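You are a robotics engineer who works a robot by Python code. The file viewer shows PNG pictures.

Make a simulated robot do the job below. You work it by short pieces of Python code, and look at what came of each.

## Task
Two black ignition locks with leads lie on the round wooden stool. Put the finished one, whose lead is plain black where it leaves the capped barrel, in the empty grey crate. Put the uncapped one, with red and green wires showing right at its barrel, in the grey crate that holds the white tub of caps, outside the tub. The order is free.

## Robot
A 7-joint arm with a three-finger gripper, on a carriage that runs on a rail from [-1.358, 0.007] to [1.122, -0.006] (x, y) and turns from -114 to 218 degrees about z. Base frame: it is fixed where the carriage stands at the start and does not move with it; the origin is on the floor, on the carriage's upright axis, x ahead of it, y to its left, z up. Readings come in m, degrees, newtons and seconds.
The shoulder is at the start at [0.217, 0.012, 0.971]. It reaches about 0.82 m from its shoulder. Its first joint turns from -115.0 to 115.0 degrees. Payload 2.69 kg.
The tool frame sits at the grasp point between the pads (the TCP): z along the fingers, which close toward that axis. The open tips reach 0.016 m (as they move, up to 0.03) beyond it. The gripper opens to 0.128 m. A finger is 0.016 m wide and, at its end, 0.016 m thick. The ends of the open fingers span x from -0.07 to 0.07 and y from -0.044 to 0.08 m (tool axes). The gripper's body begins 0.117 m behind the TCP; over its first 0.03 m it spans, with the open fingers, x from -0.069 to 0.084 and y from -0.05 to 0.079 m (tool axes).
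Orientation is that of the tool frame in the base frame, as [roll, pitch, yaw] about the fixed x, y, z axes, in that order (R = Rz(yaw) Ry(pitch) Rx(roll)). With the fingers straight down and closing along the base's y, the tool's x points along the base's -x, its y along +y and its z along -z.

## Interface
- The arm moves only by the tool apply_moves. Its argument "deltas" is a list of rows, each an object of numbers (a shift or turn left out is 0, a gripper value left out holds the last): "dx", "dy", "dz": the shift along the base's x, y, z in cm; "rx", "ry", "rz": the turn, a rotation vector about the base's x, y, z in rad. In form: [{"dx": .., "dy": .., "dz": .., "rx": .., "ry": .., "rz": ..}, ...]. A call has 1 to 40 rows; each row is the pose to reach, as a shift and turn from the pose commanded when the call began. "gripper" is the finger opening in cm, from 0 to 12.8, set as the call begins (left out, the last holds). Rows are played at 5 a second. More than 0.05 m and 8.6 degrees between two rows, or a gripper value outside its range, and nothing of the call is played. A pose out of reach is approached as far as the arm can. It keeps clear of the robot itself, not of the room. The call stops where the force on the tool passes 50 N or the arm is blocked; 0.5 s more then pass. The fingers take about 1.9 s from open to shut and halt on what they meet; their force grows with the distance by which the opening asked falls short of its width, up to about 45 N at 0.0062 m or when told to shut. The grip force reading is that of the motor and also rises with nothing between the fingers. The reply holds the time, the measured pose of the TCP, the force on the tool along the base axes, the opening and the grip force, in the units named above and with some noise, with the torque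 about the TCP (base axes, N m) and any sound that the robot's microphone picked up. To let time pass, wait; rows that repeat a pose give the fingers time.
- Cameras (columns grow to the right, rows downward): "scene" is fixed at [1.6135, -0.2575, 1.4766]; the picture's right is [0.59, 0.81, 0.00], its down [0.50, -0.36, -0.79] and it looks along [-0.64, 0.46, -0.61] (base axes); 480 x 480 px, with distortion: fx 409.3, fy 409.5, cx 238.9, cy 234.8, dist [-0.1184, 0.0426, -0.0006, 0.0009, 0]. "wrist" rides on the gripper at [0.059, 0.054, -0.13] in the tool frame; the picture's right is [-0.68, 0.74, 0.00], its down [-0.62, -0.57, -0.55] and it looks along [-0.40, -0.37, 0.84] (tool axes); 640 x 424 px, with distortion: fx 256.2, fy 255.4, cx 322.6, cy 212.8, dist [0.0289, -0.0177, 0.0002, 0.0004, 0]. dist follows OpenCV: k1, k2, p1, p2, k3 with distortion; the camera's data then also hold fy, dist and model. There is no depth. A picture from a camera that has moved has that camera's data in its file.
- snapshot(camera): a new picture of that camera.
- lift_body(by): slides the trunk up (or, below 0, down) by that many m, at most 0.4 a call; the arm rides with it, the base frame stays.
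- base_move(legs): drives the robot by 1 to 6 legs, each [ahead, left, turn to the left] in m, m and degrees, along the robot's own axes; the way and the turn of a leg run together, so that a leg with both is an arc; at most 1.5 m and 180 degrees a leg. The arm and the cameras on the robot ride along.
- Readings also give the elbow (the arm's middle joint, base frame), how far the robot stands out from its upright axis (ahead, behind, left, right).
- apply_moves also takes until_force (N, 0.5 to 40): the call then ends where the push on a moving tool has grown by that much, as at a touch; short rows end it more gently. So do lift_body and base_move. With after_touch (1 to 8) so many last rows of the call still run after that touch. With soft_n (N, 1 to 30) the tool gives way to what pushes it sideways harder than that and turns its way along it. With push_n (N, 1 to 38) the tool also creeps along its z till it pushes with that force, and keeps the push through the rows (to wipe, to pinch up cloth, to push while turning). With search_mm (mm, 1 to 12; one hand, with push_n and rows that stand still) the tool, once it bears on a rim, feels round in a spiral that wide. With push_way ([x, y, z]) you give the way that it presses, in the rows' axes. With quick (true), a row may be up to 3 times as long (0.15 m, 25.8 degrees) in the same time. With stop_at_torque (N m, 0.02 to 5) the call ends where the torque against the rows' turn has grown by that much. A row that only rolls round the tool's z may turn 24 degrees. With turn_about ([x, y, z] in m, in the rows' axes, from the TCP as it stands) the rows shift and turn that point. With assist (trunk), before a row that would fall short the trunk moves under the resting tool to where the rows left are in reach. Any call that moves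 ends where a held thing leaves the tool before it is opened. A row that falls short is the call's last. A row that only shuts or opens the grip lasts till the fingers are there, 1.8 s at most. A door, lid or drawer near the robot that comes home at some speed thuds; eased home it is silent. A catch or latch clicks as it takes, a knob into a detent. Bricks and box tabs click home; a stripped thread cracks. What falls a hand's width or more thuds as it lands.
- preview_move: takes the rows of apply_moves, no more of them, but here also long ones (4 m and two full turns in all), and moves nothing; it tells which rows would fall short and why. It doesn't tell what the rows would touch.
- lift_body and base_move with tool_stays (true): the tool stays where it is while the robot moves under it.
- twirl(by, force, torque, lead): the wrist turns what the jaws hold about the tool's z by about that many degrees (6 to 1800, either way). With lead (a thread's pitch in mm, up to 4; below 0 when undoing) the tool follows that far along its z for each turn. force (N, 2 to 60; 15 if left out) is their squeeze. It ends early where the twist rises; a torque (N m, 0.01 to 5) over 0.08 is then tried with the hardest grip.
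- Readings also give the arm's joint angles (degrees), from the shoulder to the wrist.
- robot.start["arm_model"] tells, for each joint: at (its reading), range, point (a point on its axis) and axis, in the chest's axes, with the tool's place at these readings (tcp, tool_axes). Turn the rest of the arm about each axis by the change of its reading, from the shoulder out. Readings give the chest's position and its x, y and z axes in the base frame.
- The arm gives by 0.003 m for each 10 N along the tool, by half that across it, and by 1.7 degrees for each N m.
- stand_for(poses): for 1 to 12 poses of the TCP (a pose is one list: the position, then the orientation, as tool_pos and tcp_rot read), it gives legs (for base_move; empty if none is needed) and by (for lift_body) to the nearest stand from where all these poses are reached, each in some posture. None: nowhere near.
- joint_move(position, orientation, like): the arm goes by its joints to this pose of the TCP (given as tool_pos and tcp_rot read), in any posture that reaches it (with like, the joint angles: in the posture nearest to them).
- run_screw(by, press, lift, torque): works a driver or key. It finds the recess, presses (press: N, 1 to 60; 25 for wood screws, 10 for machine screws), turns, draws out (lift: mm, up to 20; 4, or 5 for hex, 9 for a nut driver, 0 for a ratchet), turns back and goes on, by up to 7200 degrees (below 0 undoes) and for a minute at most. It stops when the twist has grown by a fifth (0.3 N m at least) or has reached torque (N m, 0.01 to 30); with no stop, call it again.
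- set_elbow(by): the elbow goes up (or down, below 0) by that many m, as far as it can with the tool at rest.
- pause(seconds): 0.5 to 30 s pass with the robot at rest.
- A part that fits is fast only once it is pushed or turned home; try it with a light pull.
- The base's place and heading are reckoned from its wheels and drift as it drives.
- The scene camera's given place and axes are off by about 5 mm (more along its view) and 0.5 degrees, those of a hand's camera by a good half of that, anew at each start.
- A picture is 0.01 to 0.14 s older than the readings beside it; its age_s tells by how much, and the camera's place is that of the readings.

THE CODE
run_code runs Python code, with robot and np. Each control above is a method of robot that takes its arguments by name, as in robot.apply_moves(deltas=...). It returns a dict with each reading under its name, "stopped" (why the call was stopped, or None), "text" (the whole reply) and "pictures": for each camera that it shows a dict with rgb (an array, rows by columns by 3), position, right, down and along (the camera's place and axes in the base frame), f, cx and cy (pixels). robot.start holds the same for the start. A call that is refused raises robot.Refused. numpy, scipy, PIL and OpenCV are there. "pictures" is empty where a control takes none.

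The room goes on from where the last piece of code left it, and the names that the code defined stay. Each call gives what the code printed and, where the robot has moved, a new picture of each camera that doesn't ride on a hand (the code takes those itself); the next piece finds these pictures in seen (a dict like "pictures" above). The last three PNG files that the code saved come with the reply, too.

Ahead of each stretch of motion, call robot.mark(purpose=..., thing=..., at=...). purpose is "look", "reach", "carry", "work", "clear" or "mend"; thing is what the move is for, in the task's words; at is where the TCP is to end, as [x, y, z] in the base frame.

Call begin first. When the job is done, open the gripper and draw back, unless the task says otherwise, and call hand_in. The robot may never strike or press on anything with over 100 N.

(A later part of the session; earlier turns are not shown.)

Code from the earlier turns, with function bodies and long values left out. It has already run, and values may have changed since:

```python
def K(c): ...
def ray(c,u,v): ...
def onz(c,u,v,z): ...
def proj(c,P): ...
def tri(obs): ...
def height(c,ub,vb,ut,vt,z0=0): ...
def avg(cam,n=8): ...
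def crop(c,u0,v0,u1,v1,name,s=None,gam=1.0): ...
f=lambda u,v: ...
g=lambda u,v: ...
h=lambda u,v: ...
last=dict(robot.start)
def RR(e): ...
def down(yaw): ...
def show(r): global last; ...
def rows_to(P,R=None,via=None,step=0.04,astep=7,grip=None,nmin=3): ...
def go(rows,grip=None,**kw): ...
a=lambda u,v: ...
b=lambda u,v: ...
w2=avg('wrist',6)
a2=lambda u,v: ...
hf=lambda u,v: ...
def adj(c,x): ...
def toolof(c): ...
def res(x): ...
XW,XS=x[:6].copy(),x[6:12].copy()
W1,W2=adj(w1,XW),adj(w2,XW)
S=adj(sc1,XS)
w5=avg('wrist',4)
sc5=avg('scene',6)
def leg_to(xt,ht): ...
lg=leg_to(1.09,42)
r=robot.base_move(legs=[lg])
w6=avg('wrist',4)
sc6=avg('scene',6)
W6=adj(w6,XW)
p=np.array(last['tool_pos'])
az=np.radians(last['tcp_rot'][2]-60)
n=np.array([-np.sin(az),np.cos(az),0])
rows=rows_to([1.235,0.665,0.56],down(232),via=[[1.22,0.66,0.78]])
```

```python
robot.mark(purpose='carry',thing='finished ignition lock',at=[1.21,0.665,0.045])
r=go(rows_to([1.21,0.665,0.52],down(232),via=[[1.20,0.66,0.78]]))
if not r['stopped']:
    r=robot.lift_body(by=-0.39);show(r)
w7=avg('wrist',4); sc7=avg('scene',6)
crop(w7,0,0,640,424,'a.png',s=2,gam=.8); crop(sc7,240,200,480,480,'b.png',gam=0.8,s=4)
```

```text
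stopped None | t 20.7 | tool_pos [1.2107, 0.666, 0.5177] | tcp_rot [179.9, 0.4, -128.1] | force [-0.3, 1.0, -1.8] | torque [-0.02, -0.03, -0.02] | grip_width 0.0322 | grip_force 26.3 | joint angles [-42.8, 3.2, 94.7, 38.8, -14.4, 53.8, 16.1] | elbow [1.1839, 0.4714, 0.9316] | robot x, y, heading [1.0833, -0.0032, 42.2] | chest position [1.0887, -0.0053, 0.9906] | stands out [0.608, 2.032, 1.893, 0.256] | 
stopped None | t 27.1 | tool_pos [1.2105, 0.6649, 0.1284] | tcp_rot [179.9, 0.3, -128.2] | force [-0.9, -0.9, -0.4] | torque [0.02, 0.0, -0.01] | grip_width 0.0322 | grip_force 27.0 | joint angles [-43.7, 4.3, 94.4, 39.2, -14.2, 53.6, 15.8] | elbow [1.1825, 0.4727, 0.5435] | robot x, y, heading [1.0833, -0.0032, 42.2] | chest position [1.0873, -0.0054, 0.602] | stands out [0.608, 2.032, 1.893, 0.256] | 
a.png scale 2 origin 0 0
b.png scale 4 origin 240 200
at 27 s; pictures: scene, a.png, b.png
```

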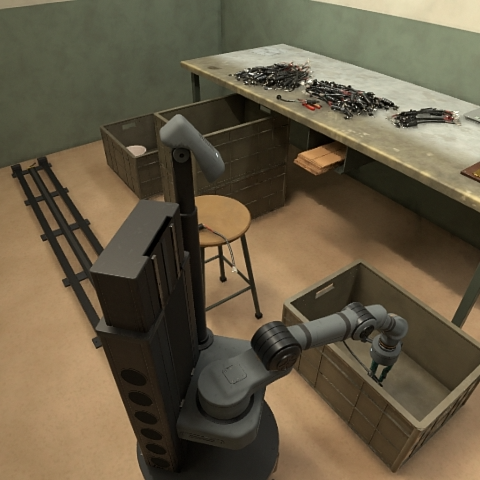

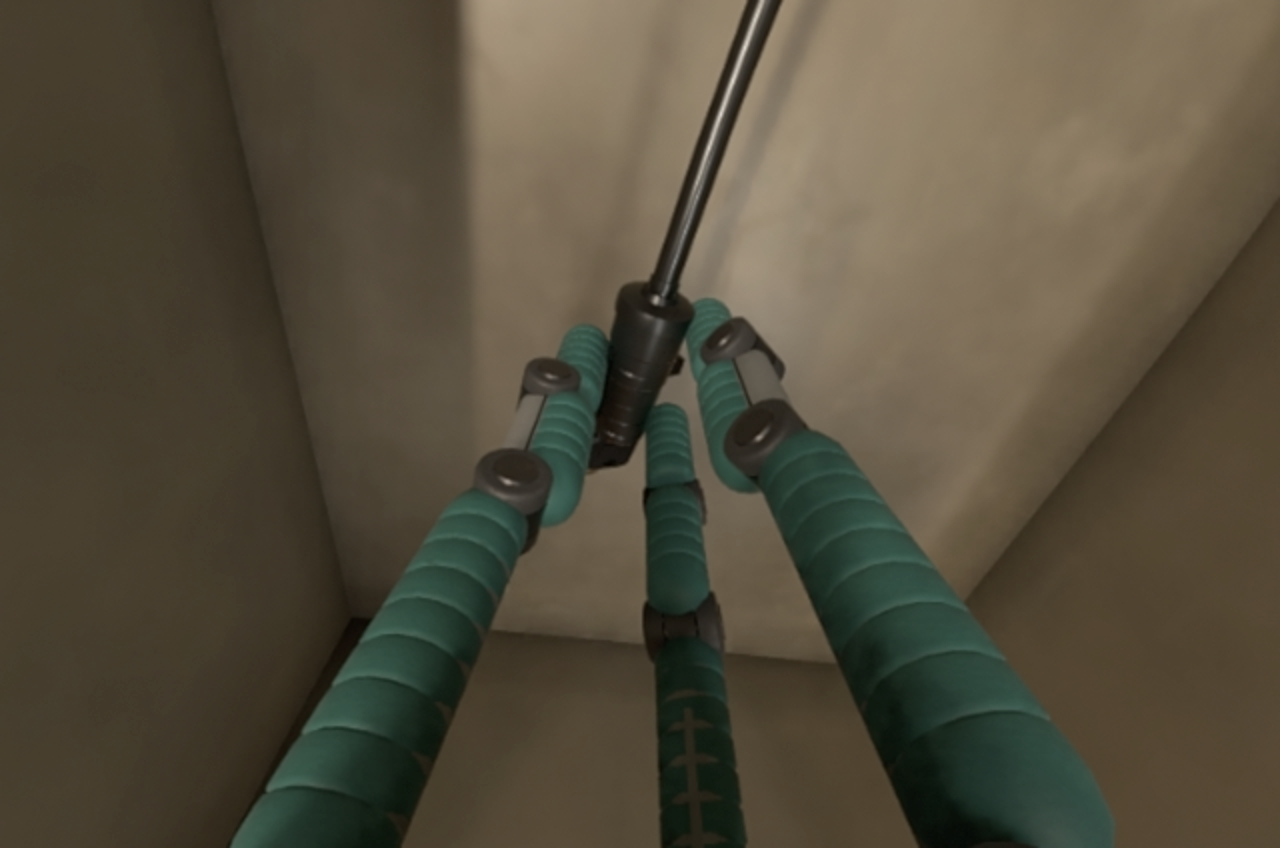

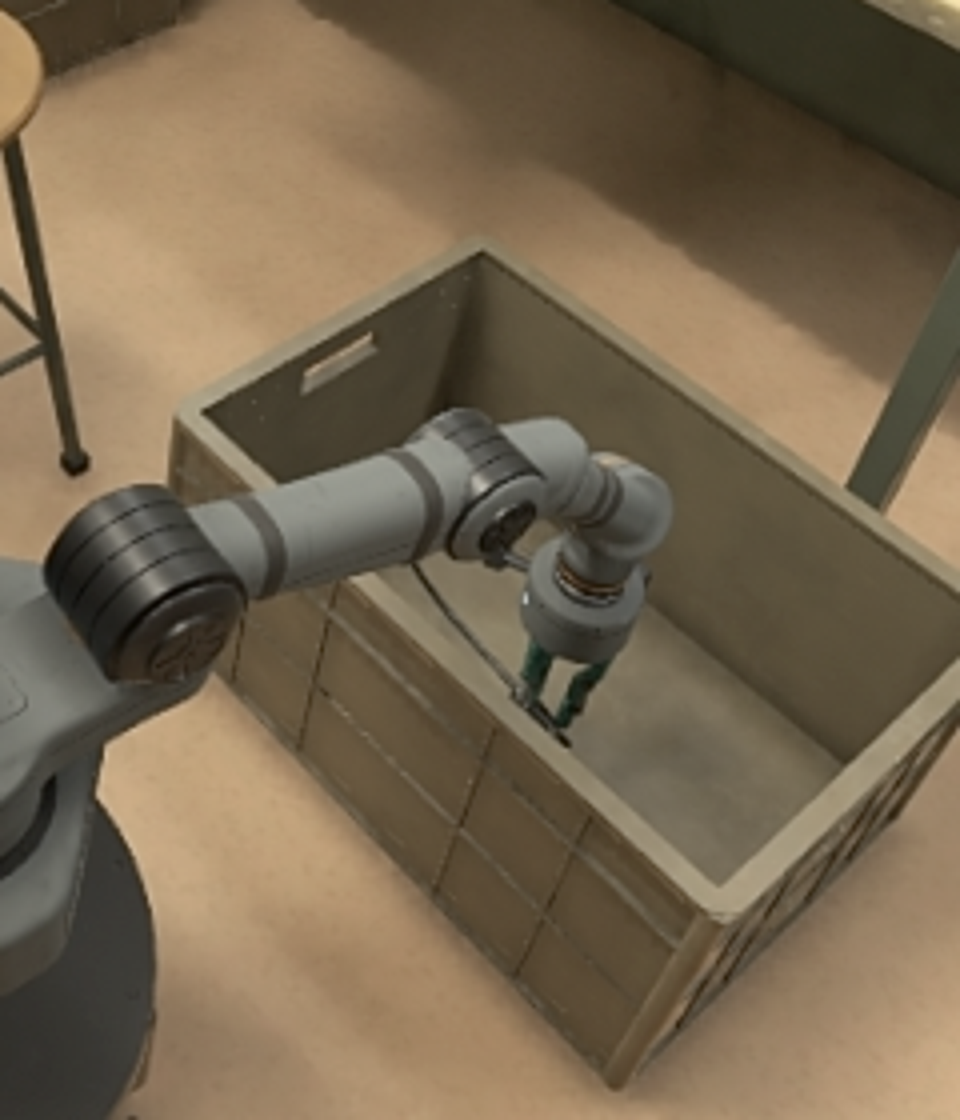

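```python
W7=adj(w7,XW)
print(tri([(W6,*hf(502,275)),(W7,*hf(352,618))]))
r=robot.lift_body(by=-0.097,until_force=4);show(r);print(r['text'])
w8=avg('wrist',4)
crop(w8,0,0,640,424,'a.png',s=2,gam=.8)
```

```text
(array([1.4582, 0.5051, 0.0415]), [array([0.1, 0.1]), array([-0.3, -0.2])])
stopped the force on the tool changed by as much as was asked; the commanded pose is now the measured one | t 30.6 | tool_pos [1.2105, 0.6673, 0.0886] | tcp_rot [179.9, 0.3, -128.2] | force [0.4, -1.0, -0.4] | torque [-0.01, -0.02, 0.01] | grip_width 0.0322 | grip_force 26.5 | joint angles [-43.8, 4.5, 94.5, 38.6, -14.5, 54.3, 15.6] | elbow [1.1843, 0.4724, 0.5024] | robot x, y, heading [1.0833, -0.0032, 42.2] | chest position [1.0879, -0.0046, 0.5603] | stands out [0.609, 2.032, 1.893, 0.256] | 
t: 30.6
tool_pos: [1.2105, 0.6673, 0.0886]
tcp_rot: [179.9, 0.3, -128.2]
force: [0.4, -1.0, -0.4]
torque: [-0.01, -0.02, 0.01]
grip_width: 0.0322
grip_force: 26.5
joint angles: [-43.8, 4.5, 94.5, 38.6, -14.5, 54.3, 15.6]
elbow: [1.1843, 0.4724, 0.5024]
trunk travel left (down, up): [-0.178, 0.812]
robot x, y, heading: [1.0833, -0.0032, 42.2]
stands out: [0.609, 2.032, 1.893, 0.256]
chest position: [1.0879, -0.0046, 0.5603]
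chest axes: [[0.7374, 0.6754, 0.0], [-0.6754, 0.7374, 0.0], [0.0, 0.0, 1.0]]
stopped: the force on the tool changed by as much as was asked; the commanded pose is now the measured one
a.png scale 2 origin 0 0
at 31 s; pictures: scene, a.png
```

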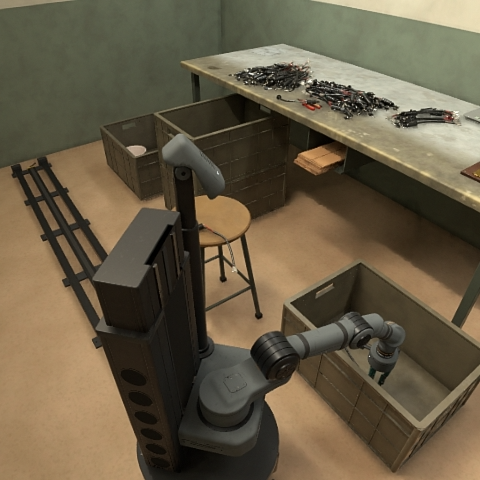

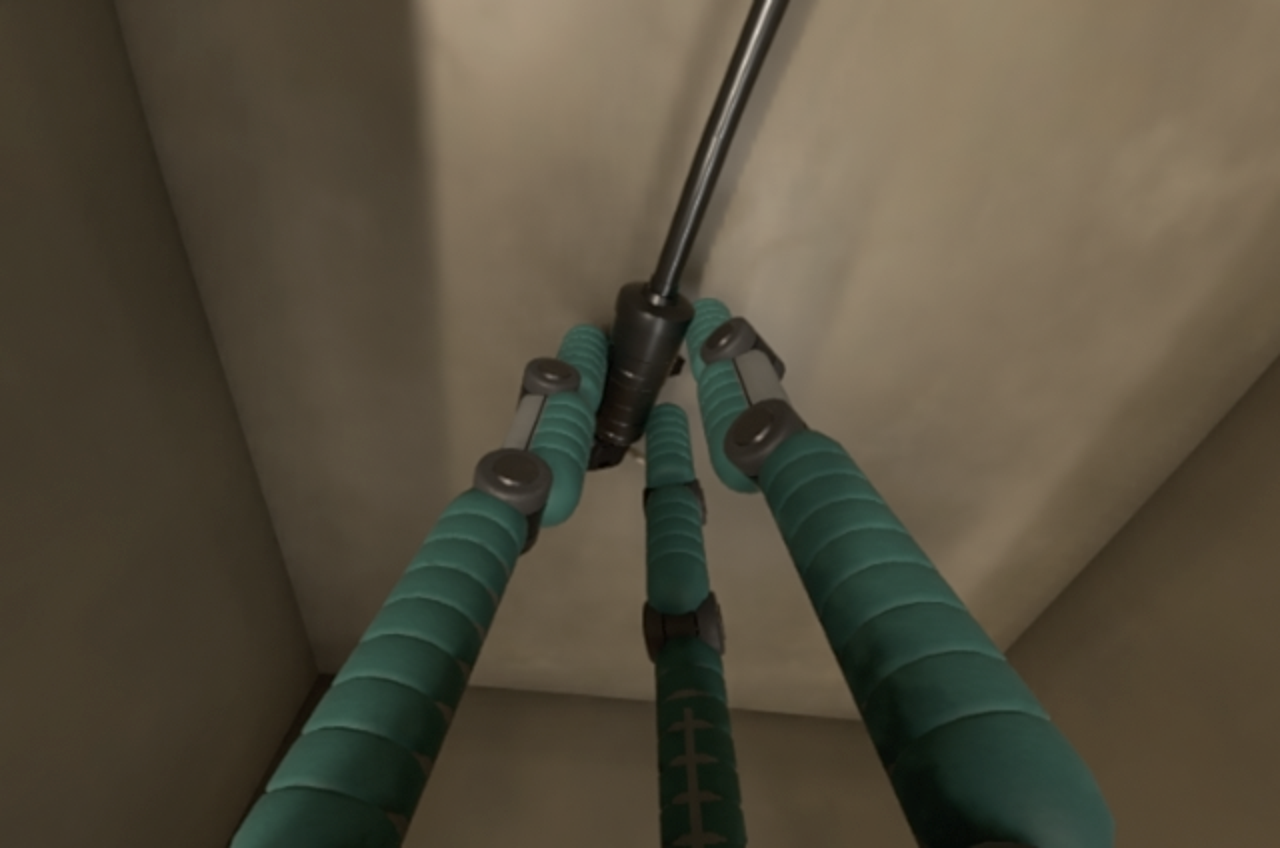

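```python
W8=adj(w8,XW)
print(tri([(W6,*hf(502,275)),(W7,*hf(352,618)),(W8,*hf(320,673))]))
r=go([dict(dz=-d) for d in (0.4,0.8,1.1,1.4,1.7,1.9,2.1,2.3)],until_force=5)
w9=avg('wrist',4)
crop(w9,200,80,460,300,'a.png',s=4,gam=.7)
```

```text
(array([1.4584, 0.5046, 0.0406]), [array([-0.,  0.]), array([-0.4, -0.7]), array([0.4, 0.8])])
stopped stopped in row 3: the force on the tool changed by as much as was asked; the commanded pose now lies on the row's line, as far along as the tool got | t 31.9 | tool_pos [1.2113, 0.6662, 0.0889] | tcp_rot [179.9, 0.3, -128.2] | force [-0.2, -0.3, 0.6] | torque [-0.01, -0.01, -0.01] | grip_width 0.0322 | grip_force 26.8 | joint angles [-43.7, 4.3, 94.8, 38.2, -14.5, 54.5, 15.5] | elbow [1.1829, 0.4736, 0.5011] | robot x, y, heading [1.0833, -0.0032, 42.2] | chest position [1.0878, -0.0046, 0.5601] | stands out [0.609, 2.032, 1.893, 0.256] | 
a.png scale 4 origin 200 80
at 32 s; pictures: scene, a.png
```

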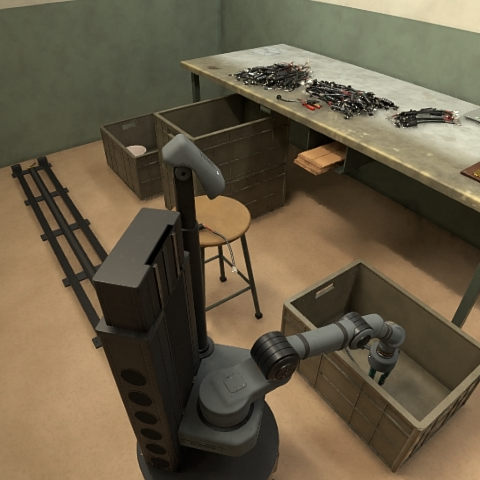

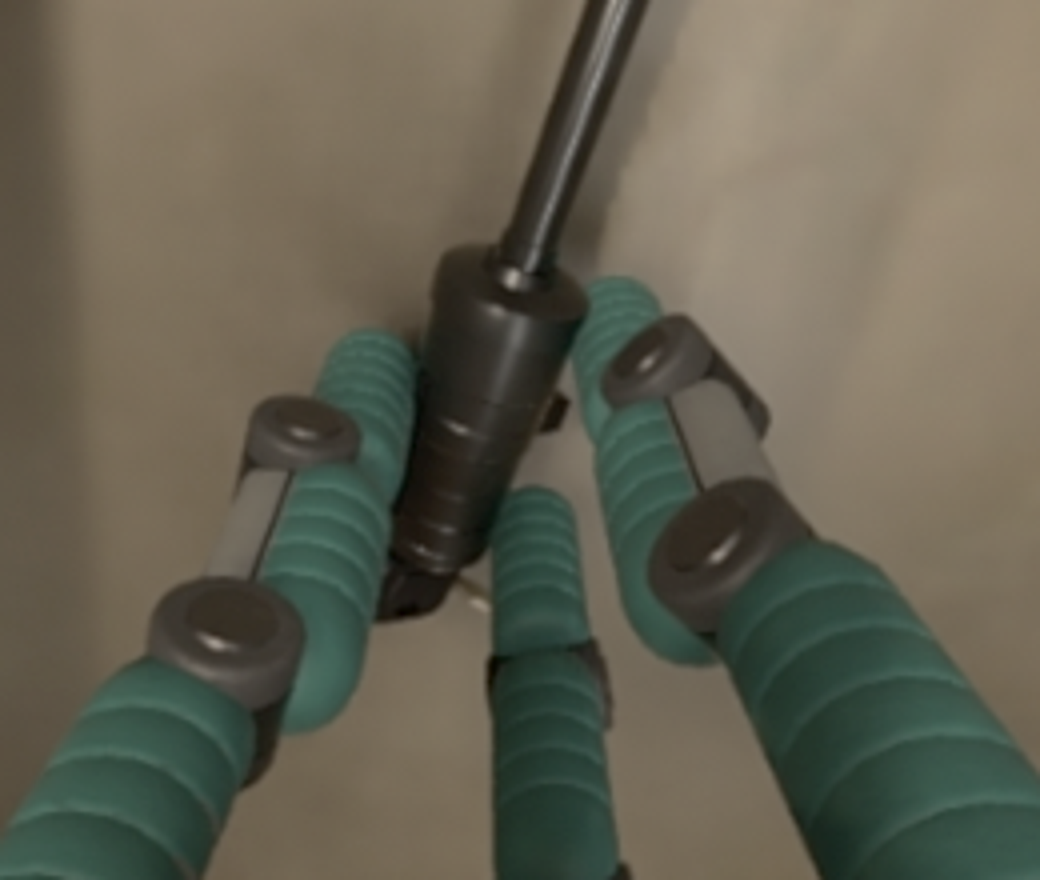

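```python
robot.mark(purpose='clear',thing='finished ignition lock',at=[1.17,0.585,0.42])
r=go([dict(dz=0)],grip=7.0);print(r['text'][-200:])
w10=avg('wrist',4)
crop(w10,0,0,640,424,'a.png',s=2,gam=.7)
crop(w2,140,215,330,350,'b.png',s=6,gam=.7)
```

```text
stopped None | t 33.0 | tool_pos [1.2112, 0.6662, 0.0889] | tcp_rot [179.9, 0.3, -128.2] | force [-0.4, -0.6, 0.3] | torque [0.0, -0.02, -0.01] | grip_width 0.0698 | grip_force 0.4 | joint angles [-43.6, 4.3, 94.8, 38.1, -14.5, 54.5, 15.5] | elbow [1.1829, 0.4736, 0.5011] | robot x, y, heading [1.0833, -0.0032, 42.2] | chest position [1.0878, -0.0046, 0.5602] | stands out [0.609, 2.032, 1.893, 0.256] | 
t x, y, heading: [1.0833, -0.0032, 42.2]
stands out: [0.609, 2.032, 1.893, 0.256]
chest position: [1.0878, -0.0046, 0.5602]
chest axes: [[0.7374, 0.6755, 0.0], [-0.6755, 0.7374, 0.0], [0.0, 0.0, 1.0]]
a.png scale 2 origin 0 0
b.png scale 6 origin 140 215
at 33 s; pictures: scene, a.png, b.png
```

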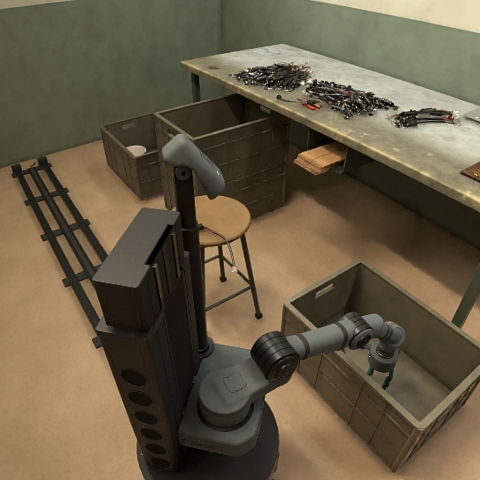

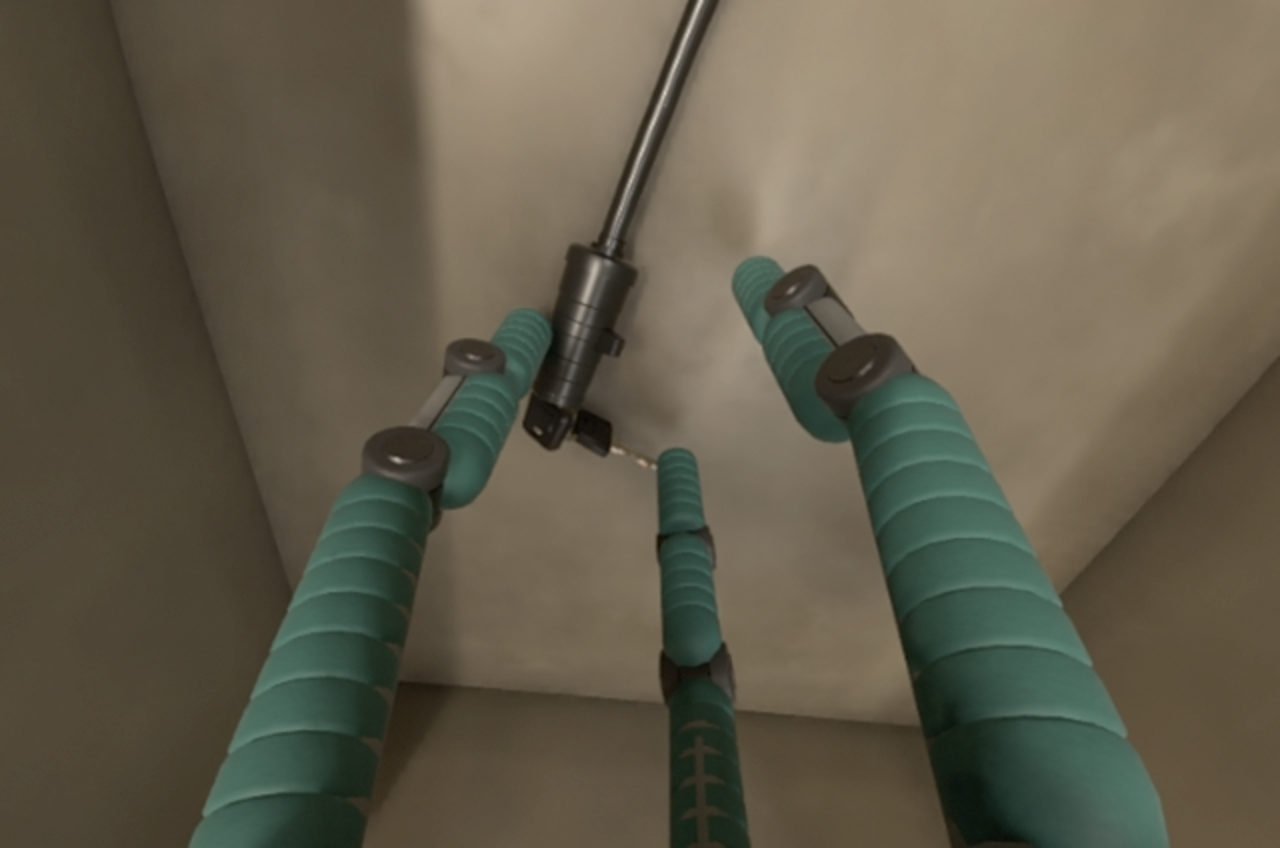

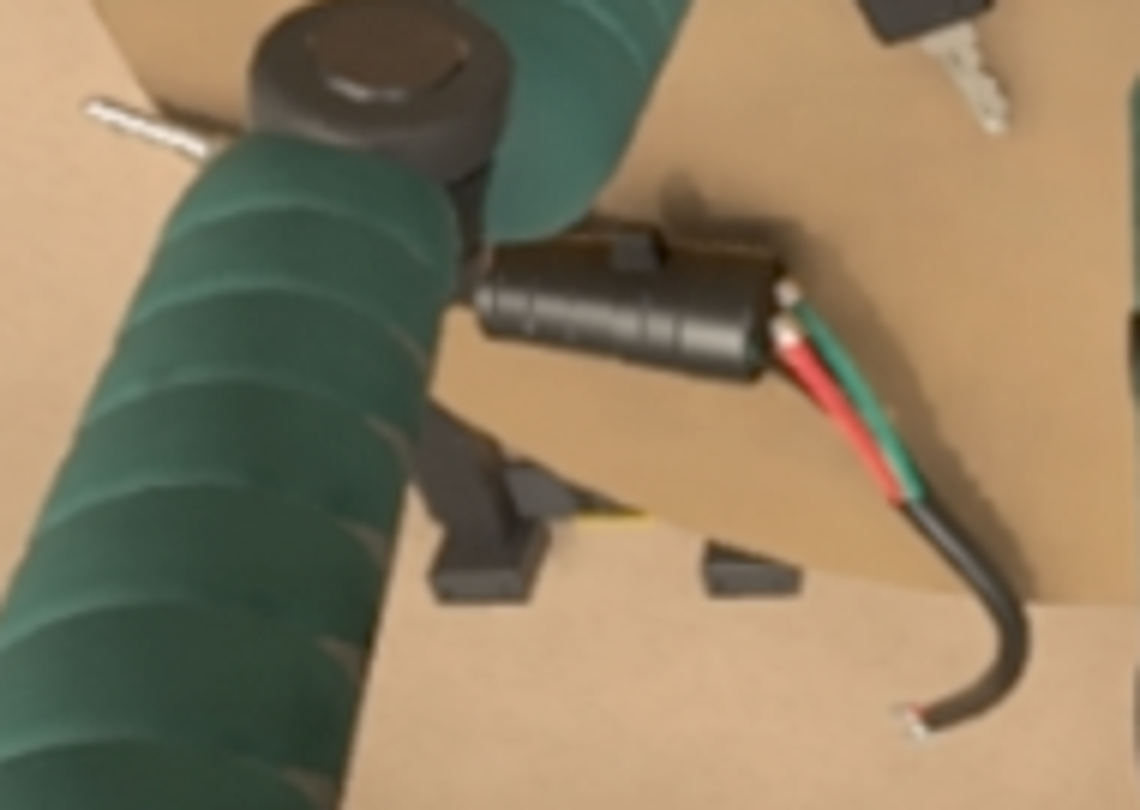

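```python
a3=lambda u,v:(140+(u+.5)/6-.5,215+(v+.5)/6-.5)
for z in (.563,.566):
    Q=np.array([onz(W2,*a3(*q),z) for q in [(765,313),(488,288)]]);d=Q[0]-Q[1];print(Q,Q.mean(0),np.degrees(np.arctan2(d[1],d[0])),np.linalg.norm(d))
    Q=np.array([onz(S,*b(*q),z) for q in [(394,785),(245,855)]]);d=Q[0]-Q[1];print(Q,Q.mean(0),np.degrees(np.arctan2(d[1],d[0])),np.linalg.norm(d))
print('conn',tri([(W2,*a3(915,720)),(S,*g(765,930))]))
rows=rows_to([1.19,0.565,0.42],down(257),via=[[1.211,0.666,0.33],[1.211,0.666,0.42]])
print(len(rows),robot.preview_move(deltas=rows)['text'])
print(np.array([[q['dx'],q['dy'],q['dz']] for q in rows])/100+last['tool_pos'])
```

```text
[[0.5406 0.3359 0.563 ]
 [0.532  0.2898 0.563 ]] [0.5363 0.3129 0.563 ] 79.43047176341025 0.04688926297713913
[[0.5279 0.3434 0.563 ]
 [0.532  0.2871 0.563 ]] [0.5299 0.3153 0.563 ] 94.19988214625081 0.0565192915595756
[[0.5376 0.337  0.566 ]
 [0.5291 0.2916 0.566 ]] [0.5333 0.3143 0.566 ] 79.43047176341025 0.04615517121898139
[[0.5314 0.3415 0.566 ]
 [0.5355 0.2853 0.566 ]] [0.5335 0.3134 0.566 ] 94.1998821462508 0.05633458362297345
conn (array([0.7506, 0.3323, 0.5108]), [array([0.3, 0.2]), array([-0.2,  0.1])])
12 every row is in reach
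[[1.2112 0.6662 0.1018]
 [1.2112 0.6662 0.1275]
 [1.2111 0.666  0.1662]
 [1.211  0.6655 0.2048]
 [1.2107 0.6645 0.2435]
 [1.2103 0.6623 0.282 ]
 [1.2094 0.6581 0.3204]
 [1.2076 0.6498 0.3581]
 [1.2041 0.6327 0.3924]
 [1.1977 0.6022 0.4144]
 [1.1926 0.5776 0.4195]
 [1.19   0.565  0.42  ]]
at 33 s; pictures: scene
```

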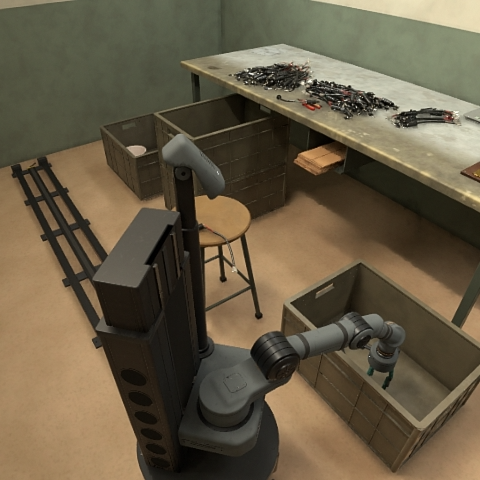

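```python
robot.mark(purpose='clear',thing='finished ignition lock',at=[1.19,0.565,0.42])
r=go(rows_to([1.19,0.565,0.42],down(253),via=[[1.211,0.666,0.33],[1.211,0.666,0.42]]))
robot.mark(purpose='reach',thing='uncapped ignition lock',at=[0.528,0.314,0.583])
if not r['stopped']:
    r=robot.lift_body(by=0.31);show(r)
w11=avg('wrist',4); sc11=avg('scene',6)
crop(w11,0,0,640,424,'a.png',s=2,gam=.8); crop(sc11,0,0,480,480,'b.png',gam=0.8)
```

```text
stopped None | t 35.7 | tool_pos [1.1884, 0.5644, 0.419] | tcp_rot [-179.8, 0.4, -107.1] | force [-0.2, 0.8, 0.4] | torque [0.0, -0.02, 0.04] | grip_width 0.0698 | grip_force 0.1 | joint angles [-44.8, 4.7, 26.8, 97.0, -17.9, 65.4, -8.0] | elbow [1.1595, 0.3503, 0.7998] | robot x, y, heading [1.0833, -0.0032, 42.2] | chest position [1.0877, -0.0045, 0.5601] | stands out [0.527, 2.031, 1.893, 0.256] | 
stopped None | t 39.9 | tool_pos [1.1876, 0.5645, 0.7292] | tcp_rot [-179.8, 0.1, -106.7] | force [-0.1, -0.5, 0.4] | torque [-0.02, 0.02, -0.01] | grip_width 0.0698 | grip_force 0.1 | joint angles [-44.7, 4.4, 27.1, 96.9, -18.1, 65.6, -8.3] | elbow [1.16, 0.354, 1.1065] | robot x, y, heading [1.0833, -0.0032, 42.2] | chest position [1.0879, -0.0044, 0.8693] | stands out [0.527, 2.032, 1.893, 0.256] | 
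a.png scale 2 origin 0 0
b.png scale 2 origin 0 0
at 40 s; pictures: scene, a.png, b.png
```

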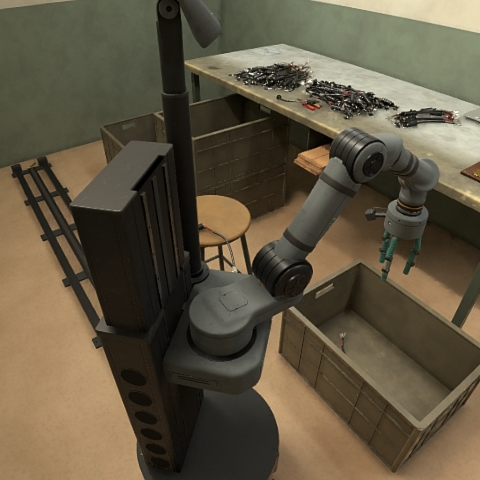

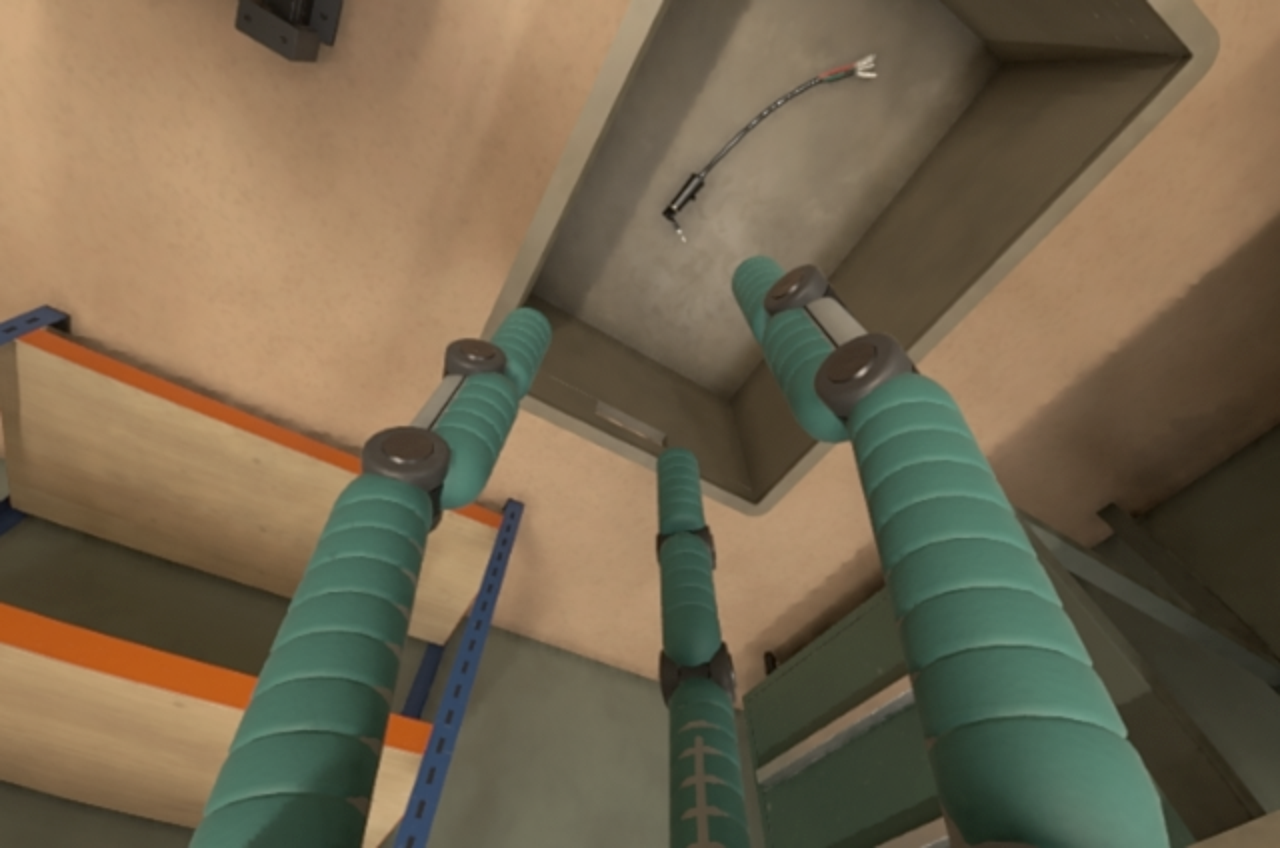

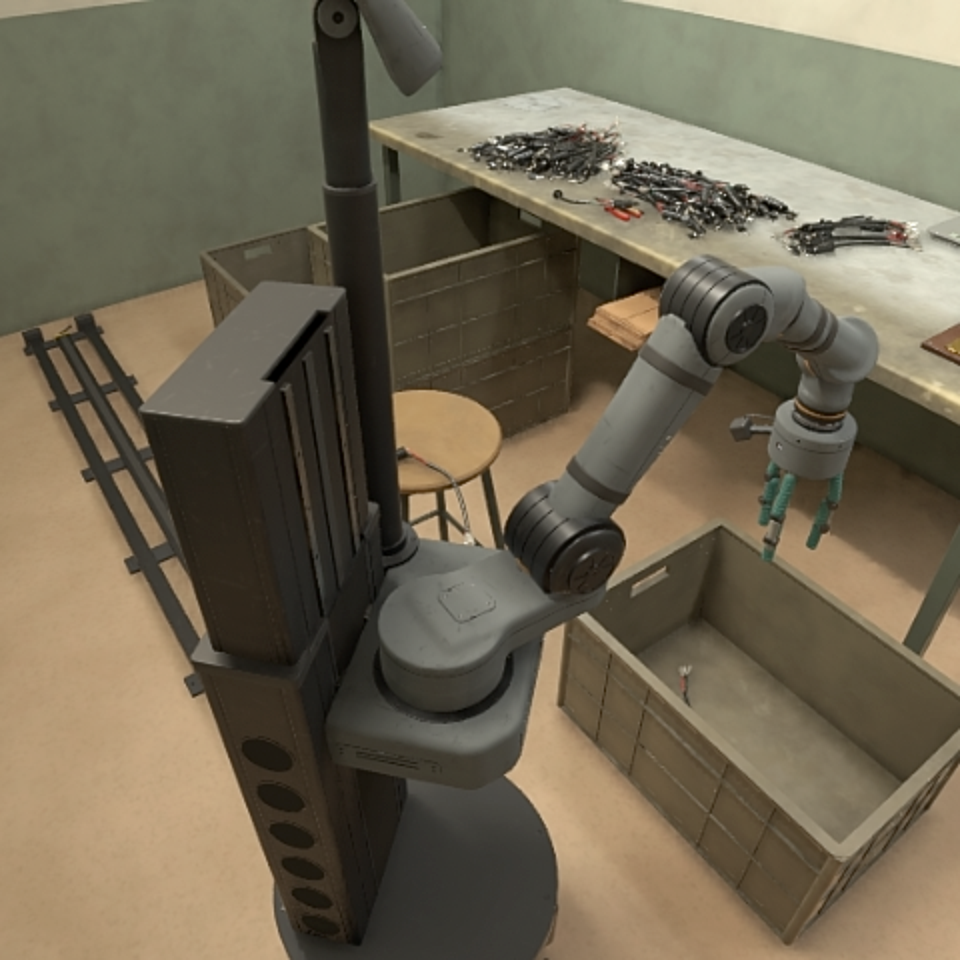

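```python
Sb=dict(S);Sb['position']=S['position']-[0,0,0.1212]
Ph,e=tri([(Sb,*hf(470,718)),(S,*hf(478,787))]);print('housing bottom',Ph,e)
if Ph[2]>0.58:
    r=robot.base_move(legs=[leg_to(0.04,-4.4)]);show(r)
    w12=avg('wrist',6); sc12=avg('scene',6)
    crop(w12,0,0,640,424,'a.png',s=2,gam=.8); crop(w12,220,60,440,260,'b.png',s=5,gam=0.7)
```

```text
housing bottom [ 1.2498 -0.0064  0.7242] [array([ 1.9, -0.2]), array([-1.8,  0.2])]
stopped None | t 45.4 | tool_pos [0.5278, 0.3084, 0.7303] | tcp_rot [-179.7, 0.2, -154.5] | force [-0.6, -0.4, -0.4] | torque [-0.01, -0.03, -0.02] | grip_width 0.0698 | grip_force 0.1 | joint angles [-44.7, 4.4, 26.9, 96.8, -18.1, 65.7, -8.3] | elbow [0.3506, 0.1852, 1.1088] | robot x, y, heading [0.0365, -0.0014, -5.3] | chest position [0.0387, -0.0001, 0.8702] | stands out [1.3, 1.611, 0.422, 0.261] | 
a.png scale 2 origin 0 0
b.png scale 5 origin 220 60
at 45 s; pictures: scene, a.png, b.png
```

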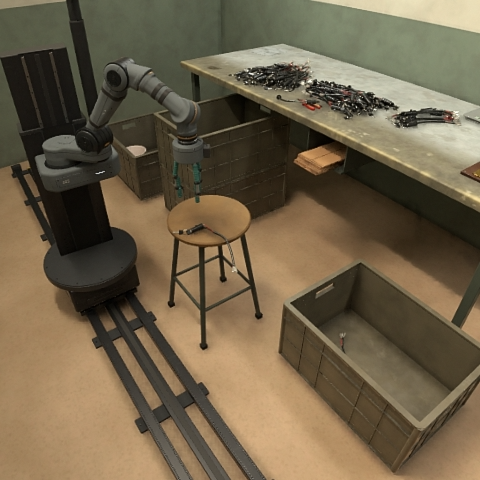

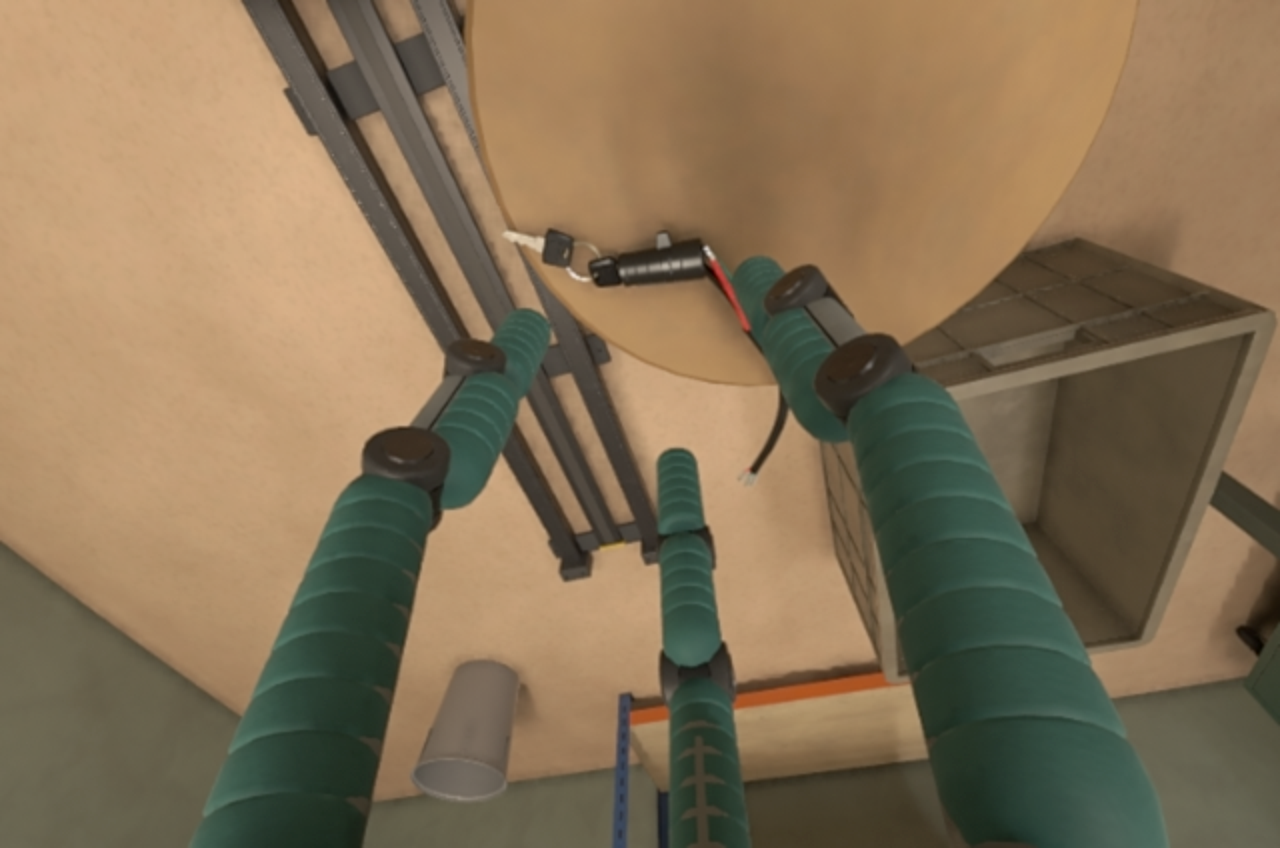

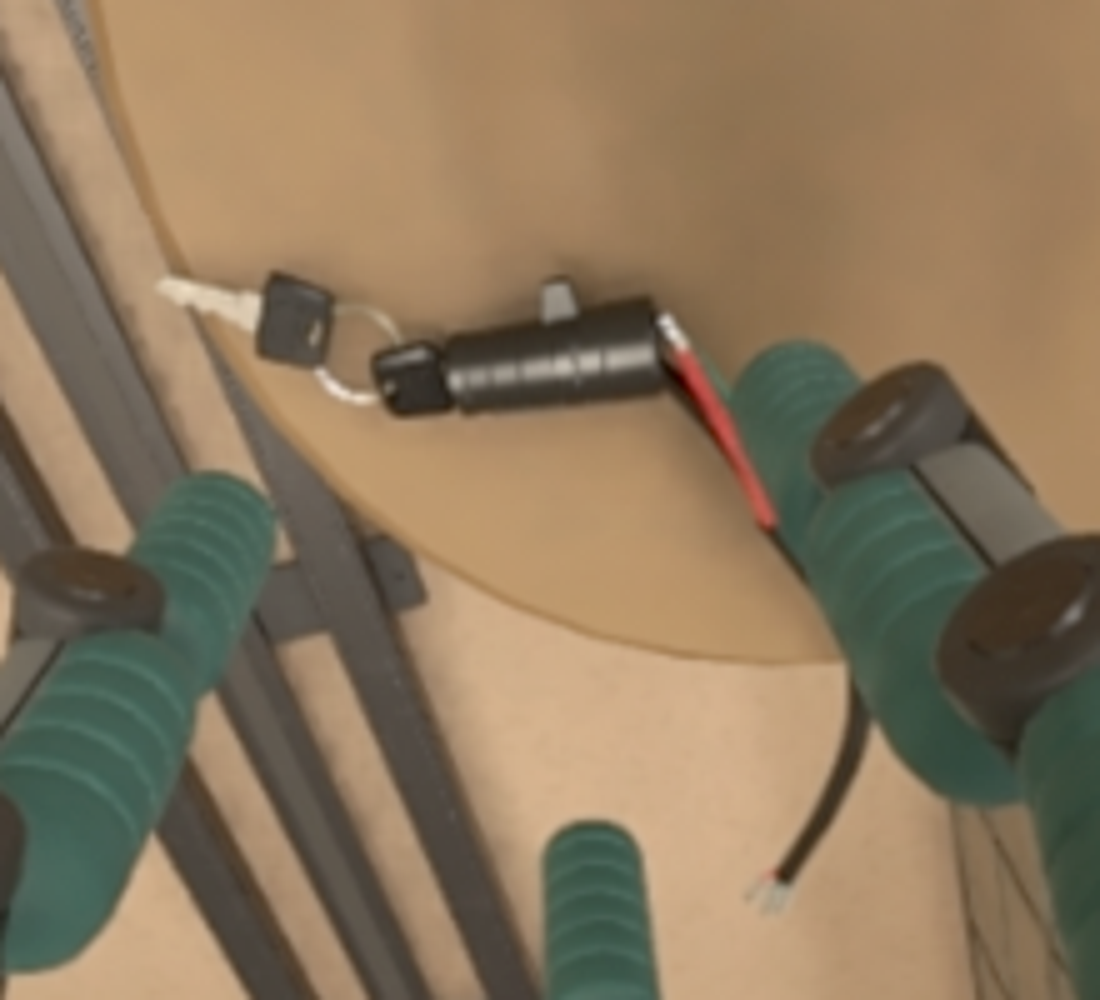

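```python
W12=adj(w12,XW);a4=lambda u,v:(220+(u+.5)/5-.5,60+(v+.5)/5-.5)
print('keytip',onz(W12,*a4(158,287),.558),'was .4937 .233; solder',onz(W12,*a4(672,332),.5729),'was .5349 .341; red end',onz(W12,*a4(768,527),.566),'was .5887 .3548')
for z in (.563,.566):
    Q=np.array([onz(W12,*a4(*q),z) for q in [(652,296),(664,392),(448,337),(460,413)]]);print(Q)
    e1,e2=Q[:2].mean(0),Q[2:].mean(0);d=e1-e2;print(Q.mean(0),np.degrees(np.arctan2(d[1],d[0])),np.linalg.norm(d))
```

```text
keytip [0.4945 0.2312 0.558 ] was .4937 .233; solder [0.5341 0.3398 0.5729] was .5349 .341; red end [0.5888 0.3518 0.566 ] was .5887 .3548
[[0.5279 0.3376 0.563 ]
 [0.5498 0.3352 0.563 ]
 [0.523  0.2911 0.563 ]
 [0.5404 0.2882 0.563 ]]
[0.5353 0.313  0.563 ] 81.35232539803668 0.04734485085237027
[[0.5272 0.3376 0.566 ]
 [0.5488 0.3352 0.566 ]
 [0.5223 0.2915 0.566 ]
 [0.5395 0.2886 0.566 ]]
[0.5344 0.3132 0.566 ] 81.35232539803671 0.04686857981731053
at 45 s; pictures: none, as the robot has not moved
```

```python
robot.mark(purpose='reach',thing='uncapped ignition lock',at=[0.529,0.314,0.583])
r=go(rows_to([0.529,0.3139,0.618],down(202.5),step=0.03))
w13=avg('wrist',6); crop(w13,220,90,440,290,'a.png',s=5,gam=0.7)
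```

```text
stopped None | t 46.9 | tool_pos [0.5288, 0.3136, 0.6172] | tcp_rot [179.9, 0.2, -157.2] | force [0.0, 0.0, 0.5] | torque [-0.05, -0.02, -0.03] | grip_width 0.0698 | grip_force 0.1 | joint angles [-46.0, 6.0, 40.5, 103.4, -10.8, 41.7, 1.1] | elbow [0.3935, 0.2212, 1.0664] | robot x, y, heading [0.0366, -0.0014, -5.3] | chest position [0.039, 0.0001, 0.8702] | stands out [1.299, 1.611, 0.426, 0.261] | 
a.png scale 5 origin 220 90
at 47 s; pictures: scene, a.png
```

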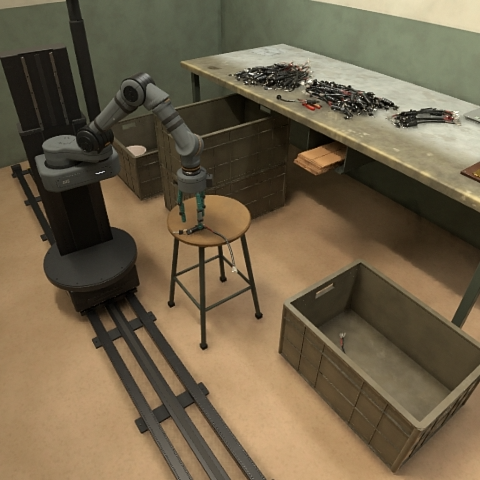

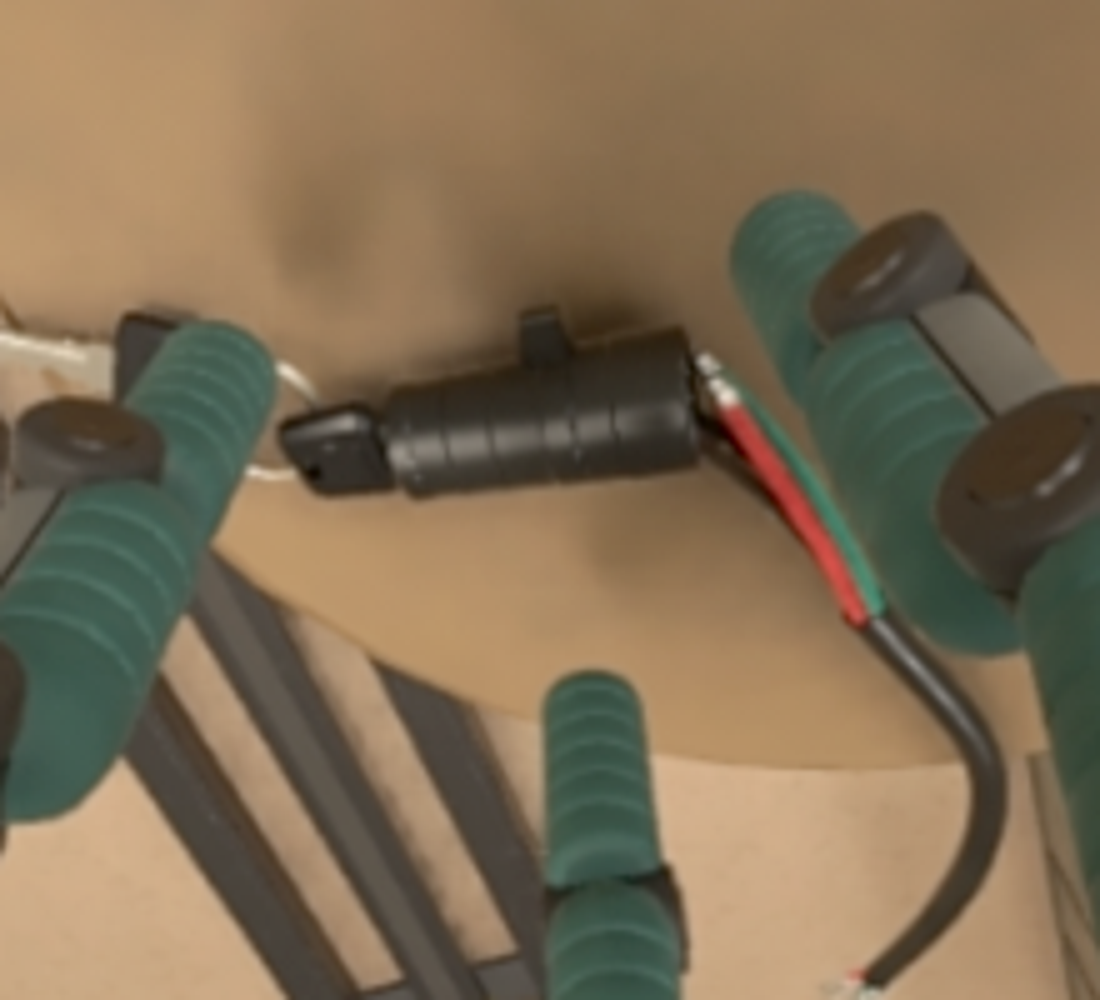

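```python
W13=adj(w13,XW)
for z in (.563,.566):
    Q=np.array([onz(W13,*a2(*q),z) for q in [(684,326),(700,466),(387,388),(410,499)]]);print(Q)
    e1,e2=Q[:2].mean(0),Q[2:].mean(0);d=e1-e2;print(Q.mean(0),np.degrees(np.arctan2(d[1],d[0])),np.linalg.norm(d))
print(tri([(W13,*a2(692,396)),(W12,*a4(658,344))]),tri([(W13,*a2(398,443)),(W12,*a4(454,375))]))
```

```text
[[0.5295 0.337  0.563 ]
 [0.5531 0.3331 0.563 ]
 [0.5235 0.2909 0.563 ]
 [0.5428 0.2868 0.563 ]]
[0.5372 0.312  0.563 ] 80.00010511051708 0.04689350639024089
[[0.5283 0.337  0.566 ]
 [0.5515 0.3331 0.566 ]
 [0.5224 0.2916 0.566 ]
 [0.5414 0.2876 0.566 ]]
[0.5359 0.3123 0.566 ] 80.00010511051713 0.046136760839593206
(array([0.5342, 0.3357, 0.5777]), [array([ 0.7, -0.1]), array([-0.5,  0.1])]) (array([0.5296, 0.2907, 0.5705]), [array([-0.1, -0.1]), array([0.1, 0. ])])
at 47 s; pictures: none, as the robot has not moved
```

```python
d=(np.array([0.5294,0.3135,0.5833])-[0.529,0.3138,0.6176])*100
r=go([dict(dx=d[0]*u,dy=d[1]*u,dz=d[2]*u,rz=-0.015*u) for u in (.2,.5,.8,.95,1)],until_force=4)
w14=avg('wrist',4); crop(w14,220,90,440,290,'a.png',s=5,gam=0.7)
```

```text
stopped None | t 48.9 | tool_pos [0.5284, 0.3131, 0.5823] | tcp_rot [179.9, 0.1, -158.2] | force [-0.4, 0.0, 0.1] | torque [-0.01, 0.0, -0.02] | grip_width 0.0698 | grip_force 0.0 | joint angles [-46.3, 6.4, 45.6, 103.7, -9.0, 35.4, 3.8] | elbow [0.4047, 0.229, 1.043] | robot x, y, heading [0.0366, -0.0014, -5.3] | chest position [0.039, 0.0, 0.8702] | stands out [1.299, 1.611, 0.425, 0.261] | 
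a.png scale 5 origin 220 90
at 49 s; pictures: scene, a.png
```

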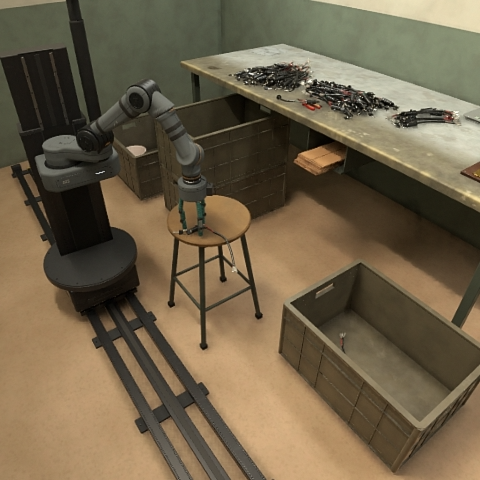

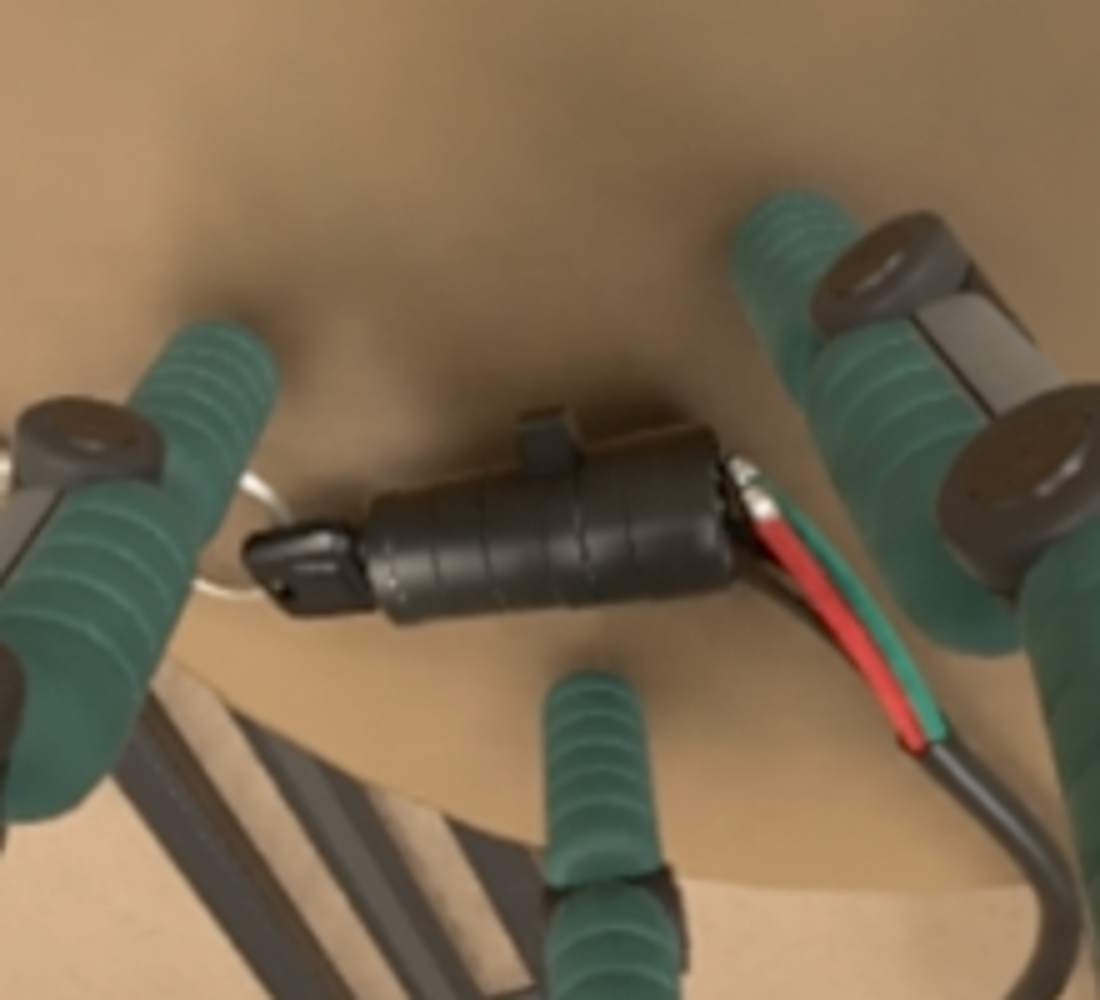

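```python
r=go([dict(dx=0,dy=0,dz=0)],grip=2.5)
w15=avg('wrist',4); crop(w15,220,90,440,290,'a.png',s=5,gam=0.7)
```

```text
stopped None | t 50.4 | tool_pos [0.5285, 0.3133, 0.5822] | tcp_rot [179.9, 0.1, -158.2] | force [0.9, 0.4, 0.0] | torque [0.0, 0.01, -0.02] | grip_width 0.0293 | grip_force 25.0 | joint angles [-46.3, 6.4, 45.6, 103.7, -9.0, 35.4, 3.8] | elbow [0.4047, 0.229, 1.043] | robot x, y, heading [0.0366, -0.0014, -5.3] | chest position [0.039, 0.0, 0.8702] | stands out [1.299, 1.611, 0.426, 0.261] | 
a.png scale 5 origin 220 90
at 50 s; pictures: scene, a.png
```

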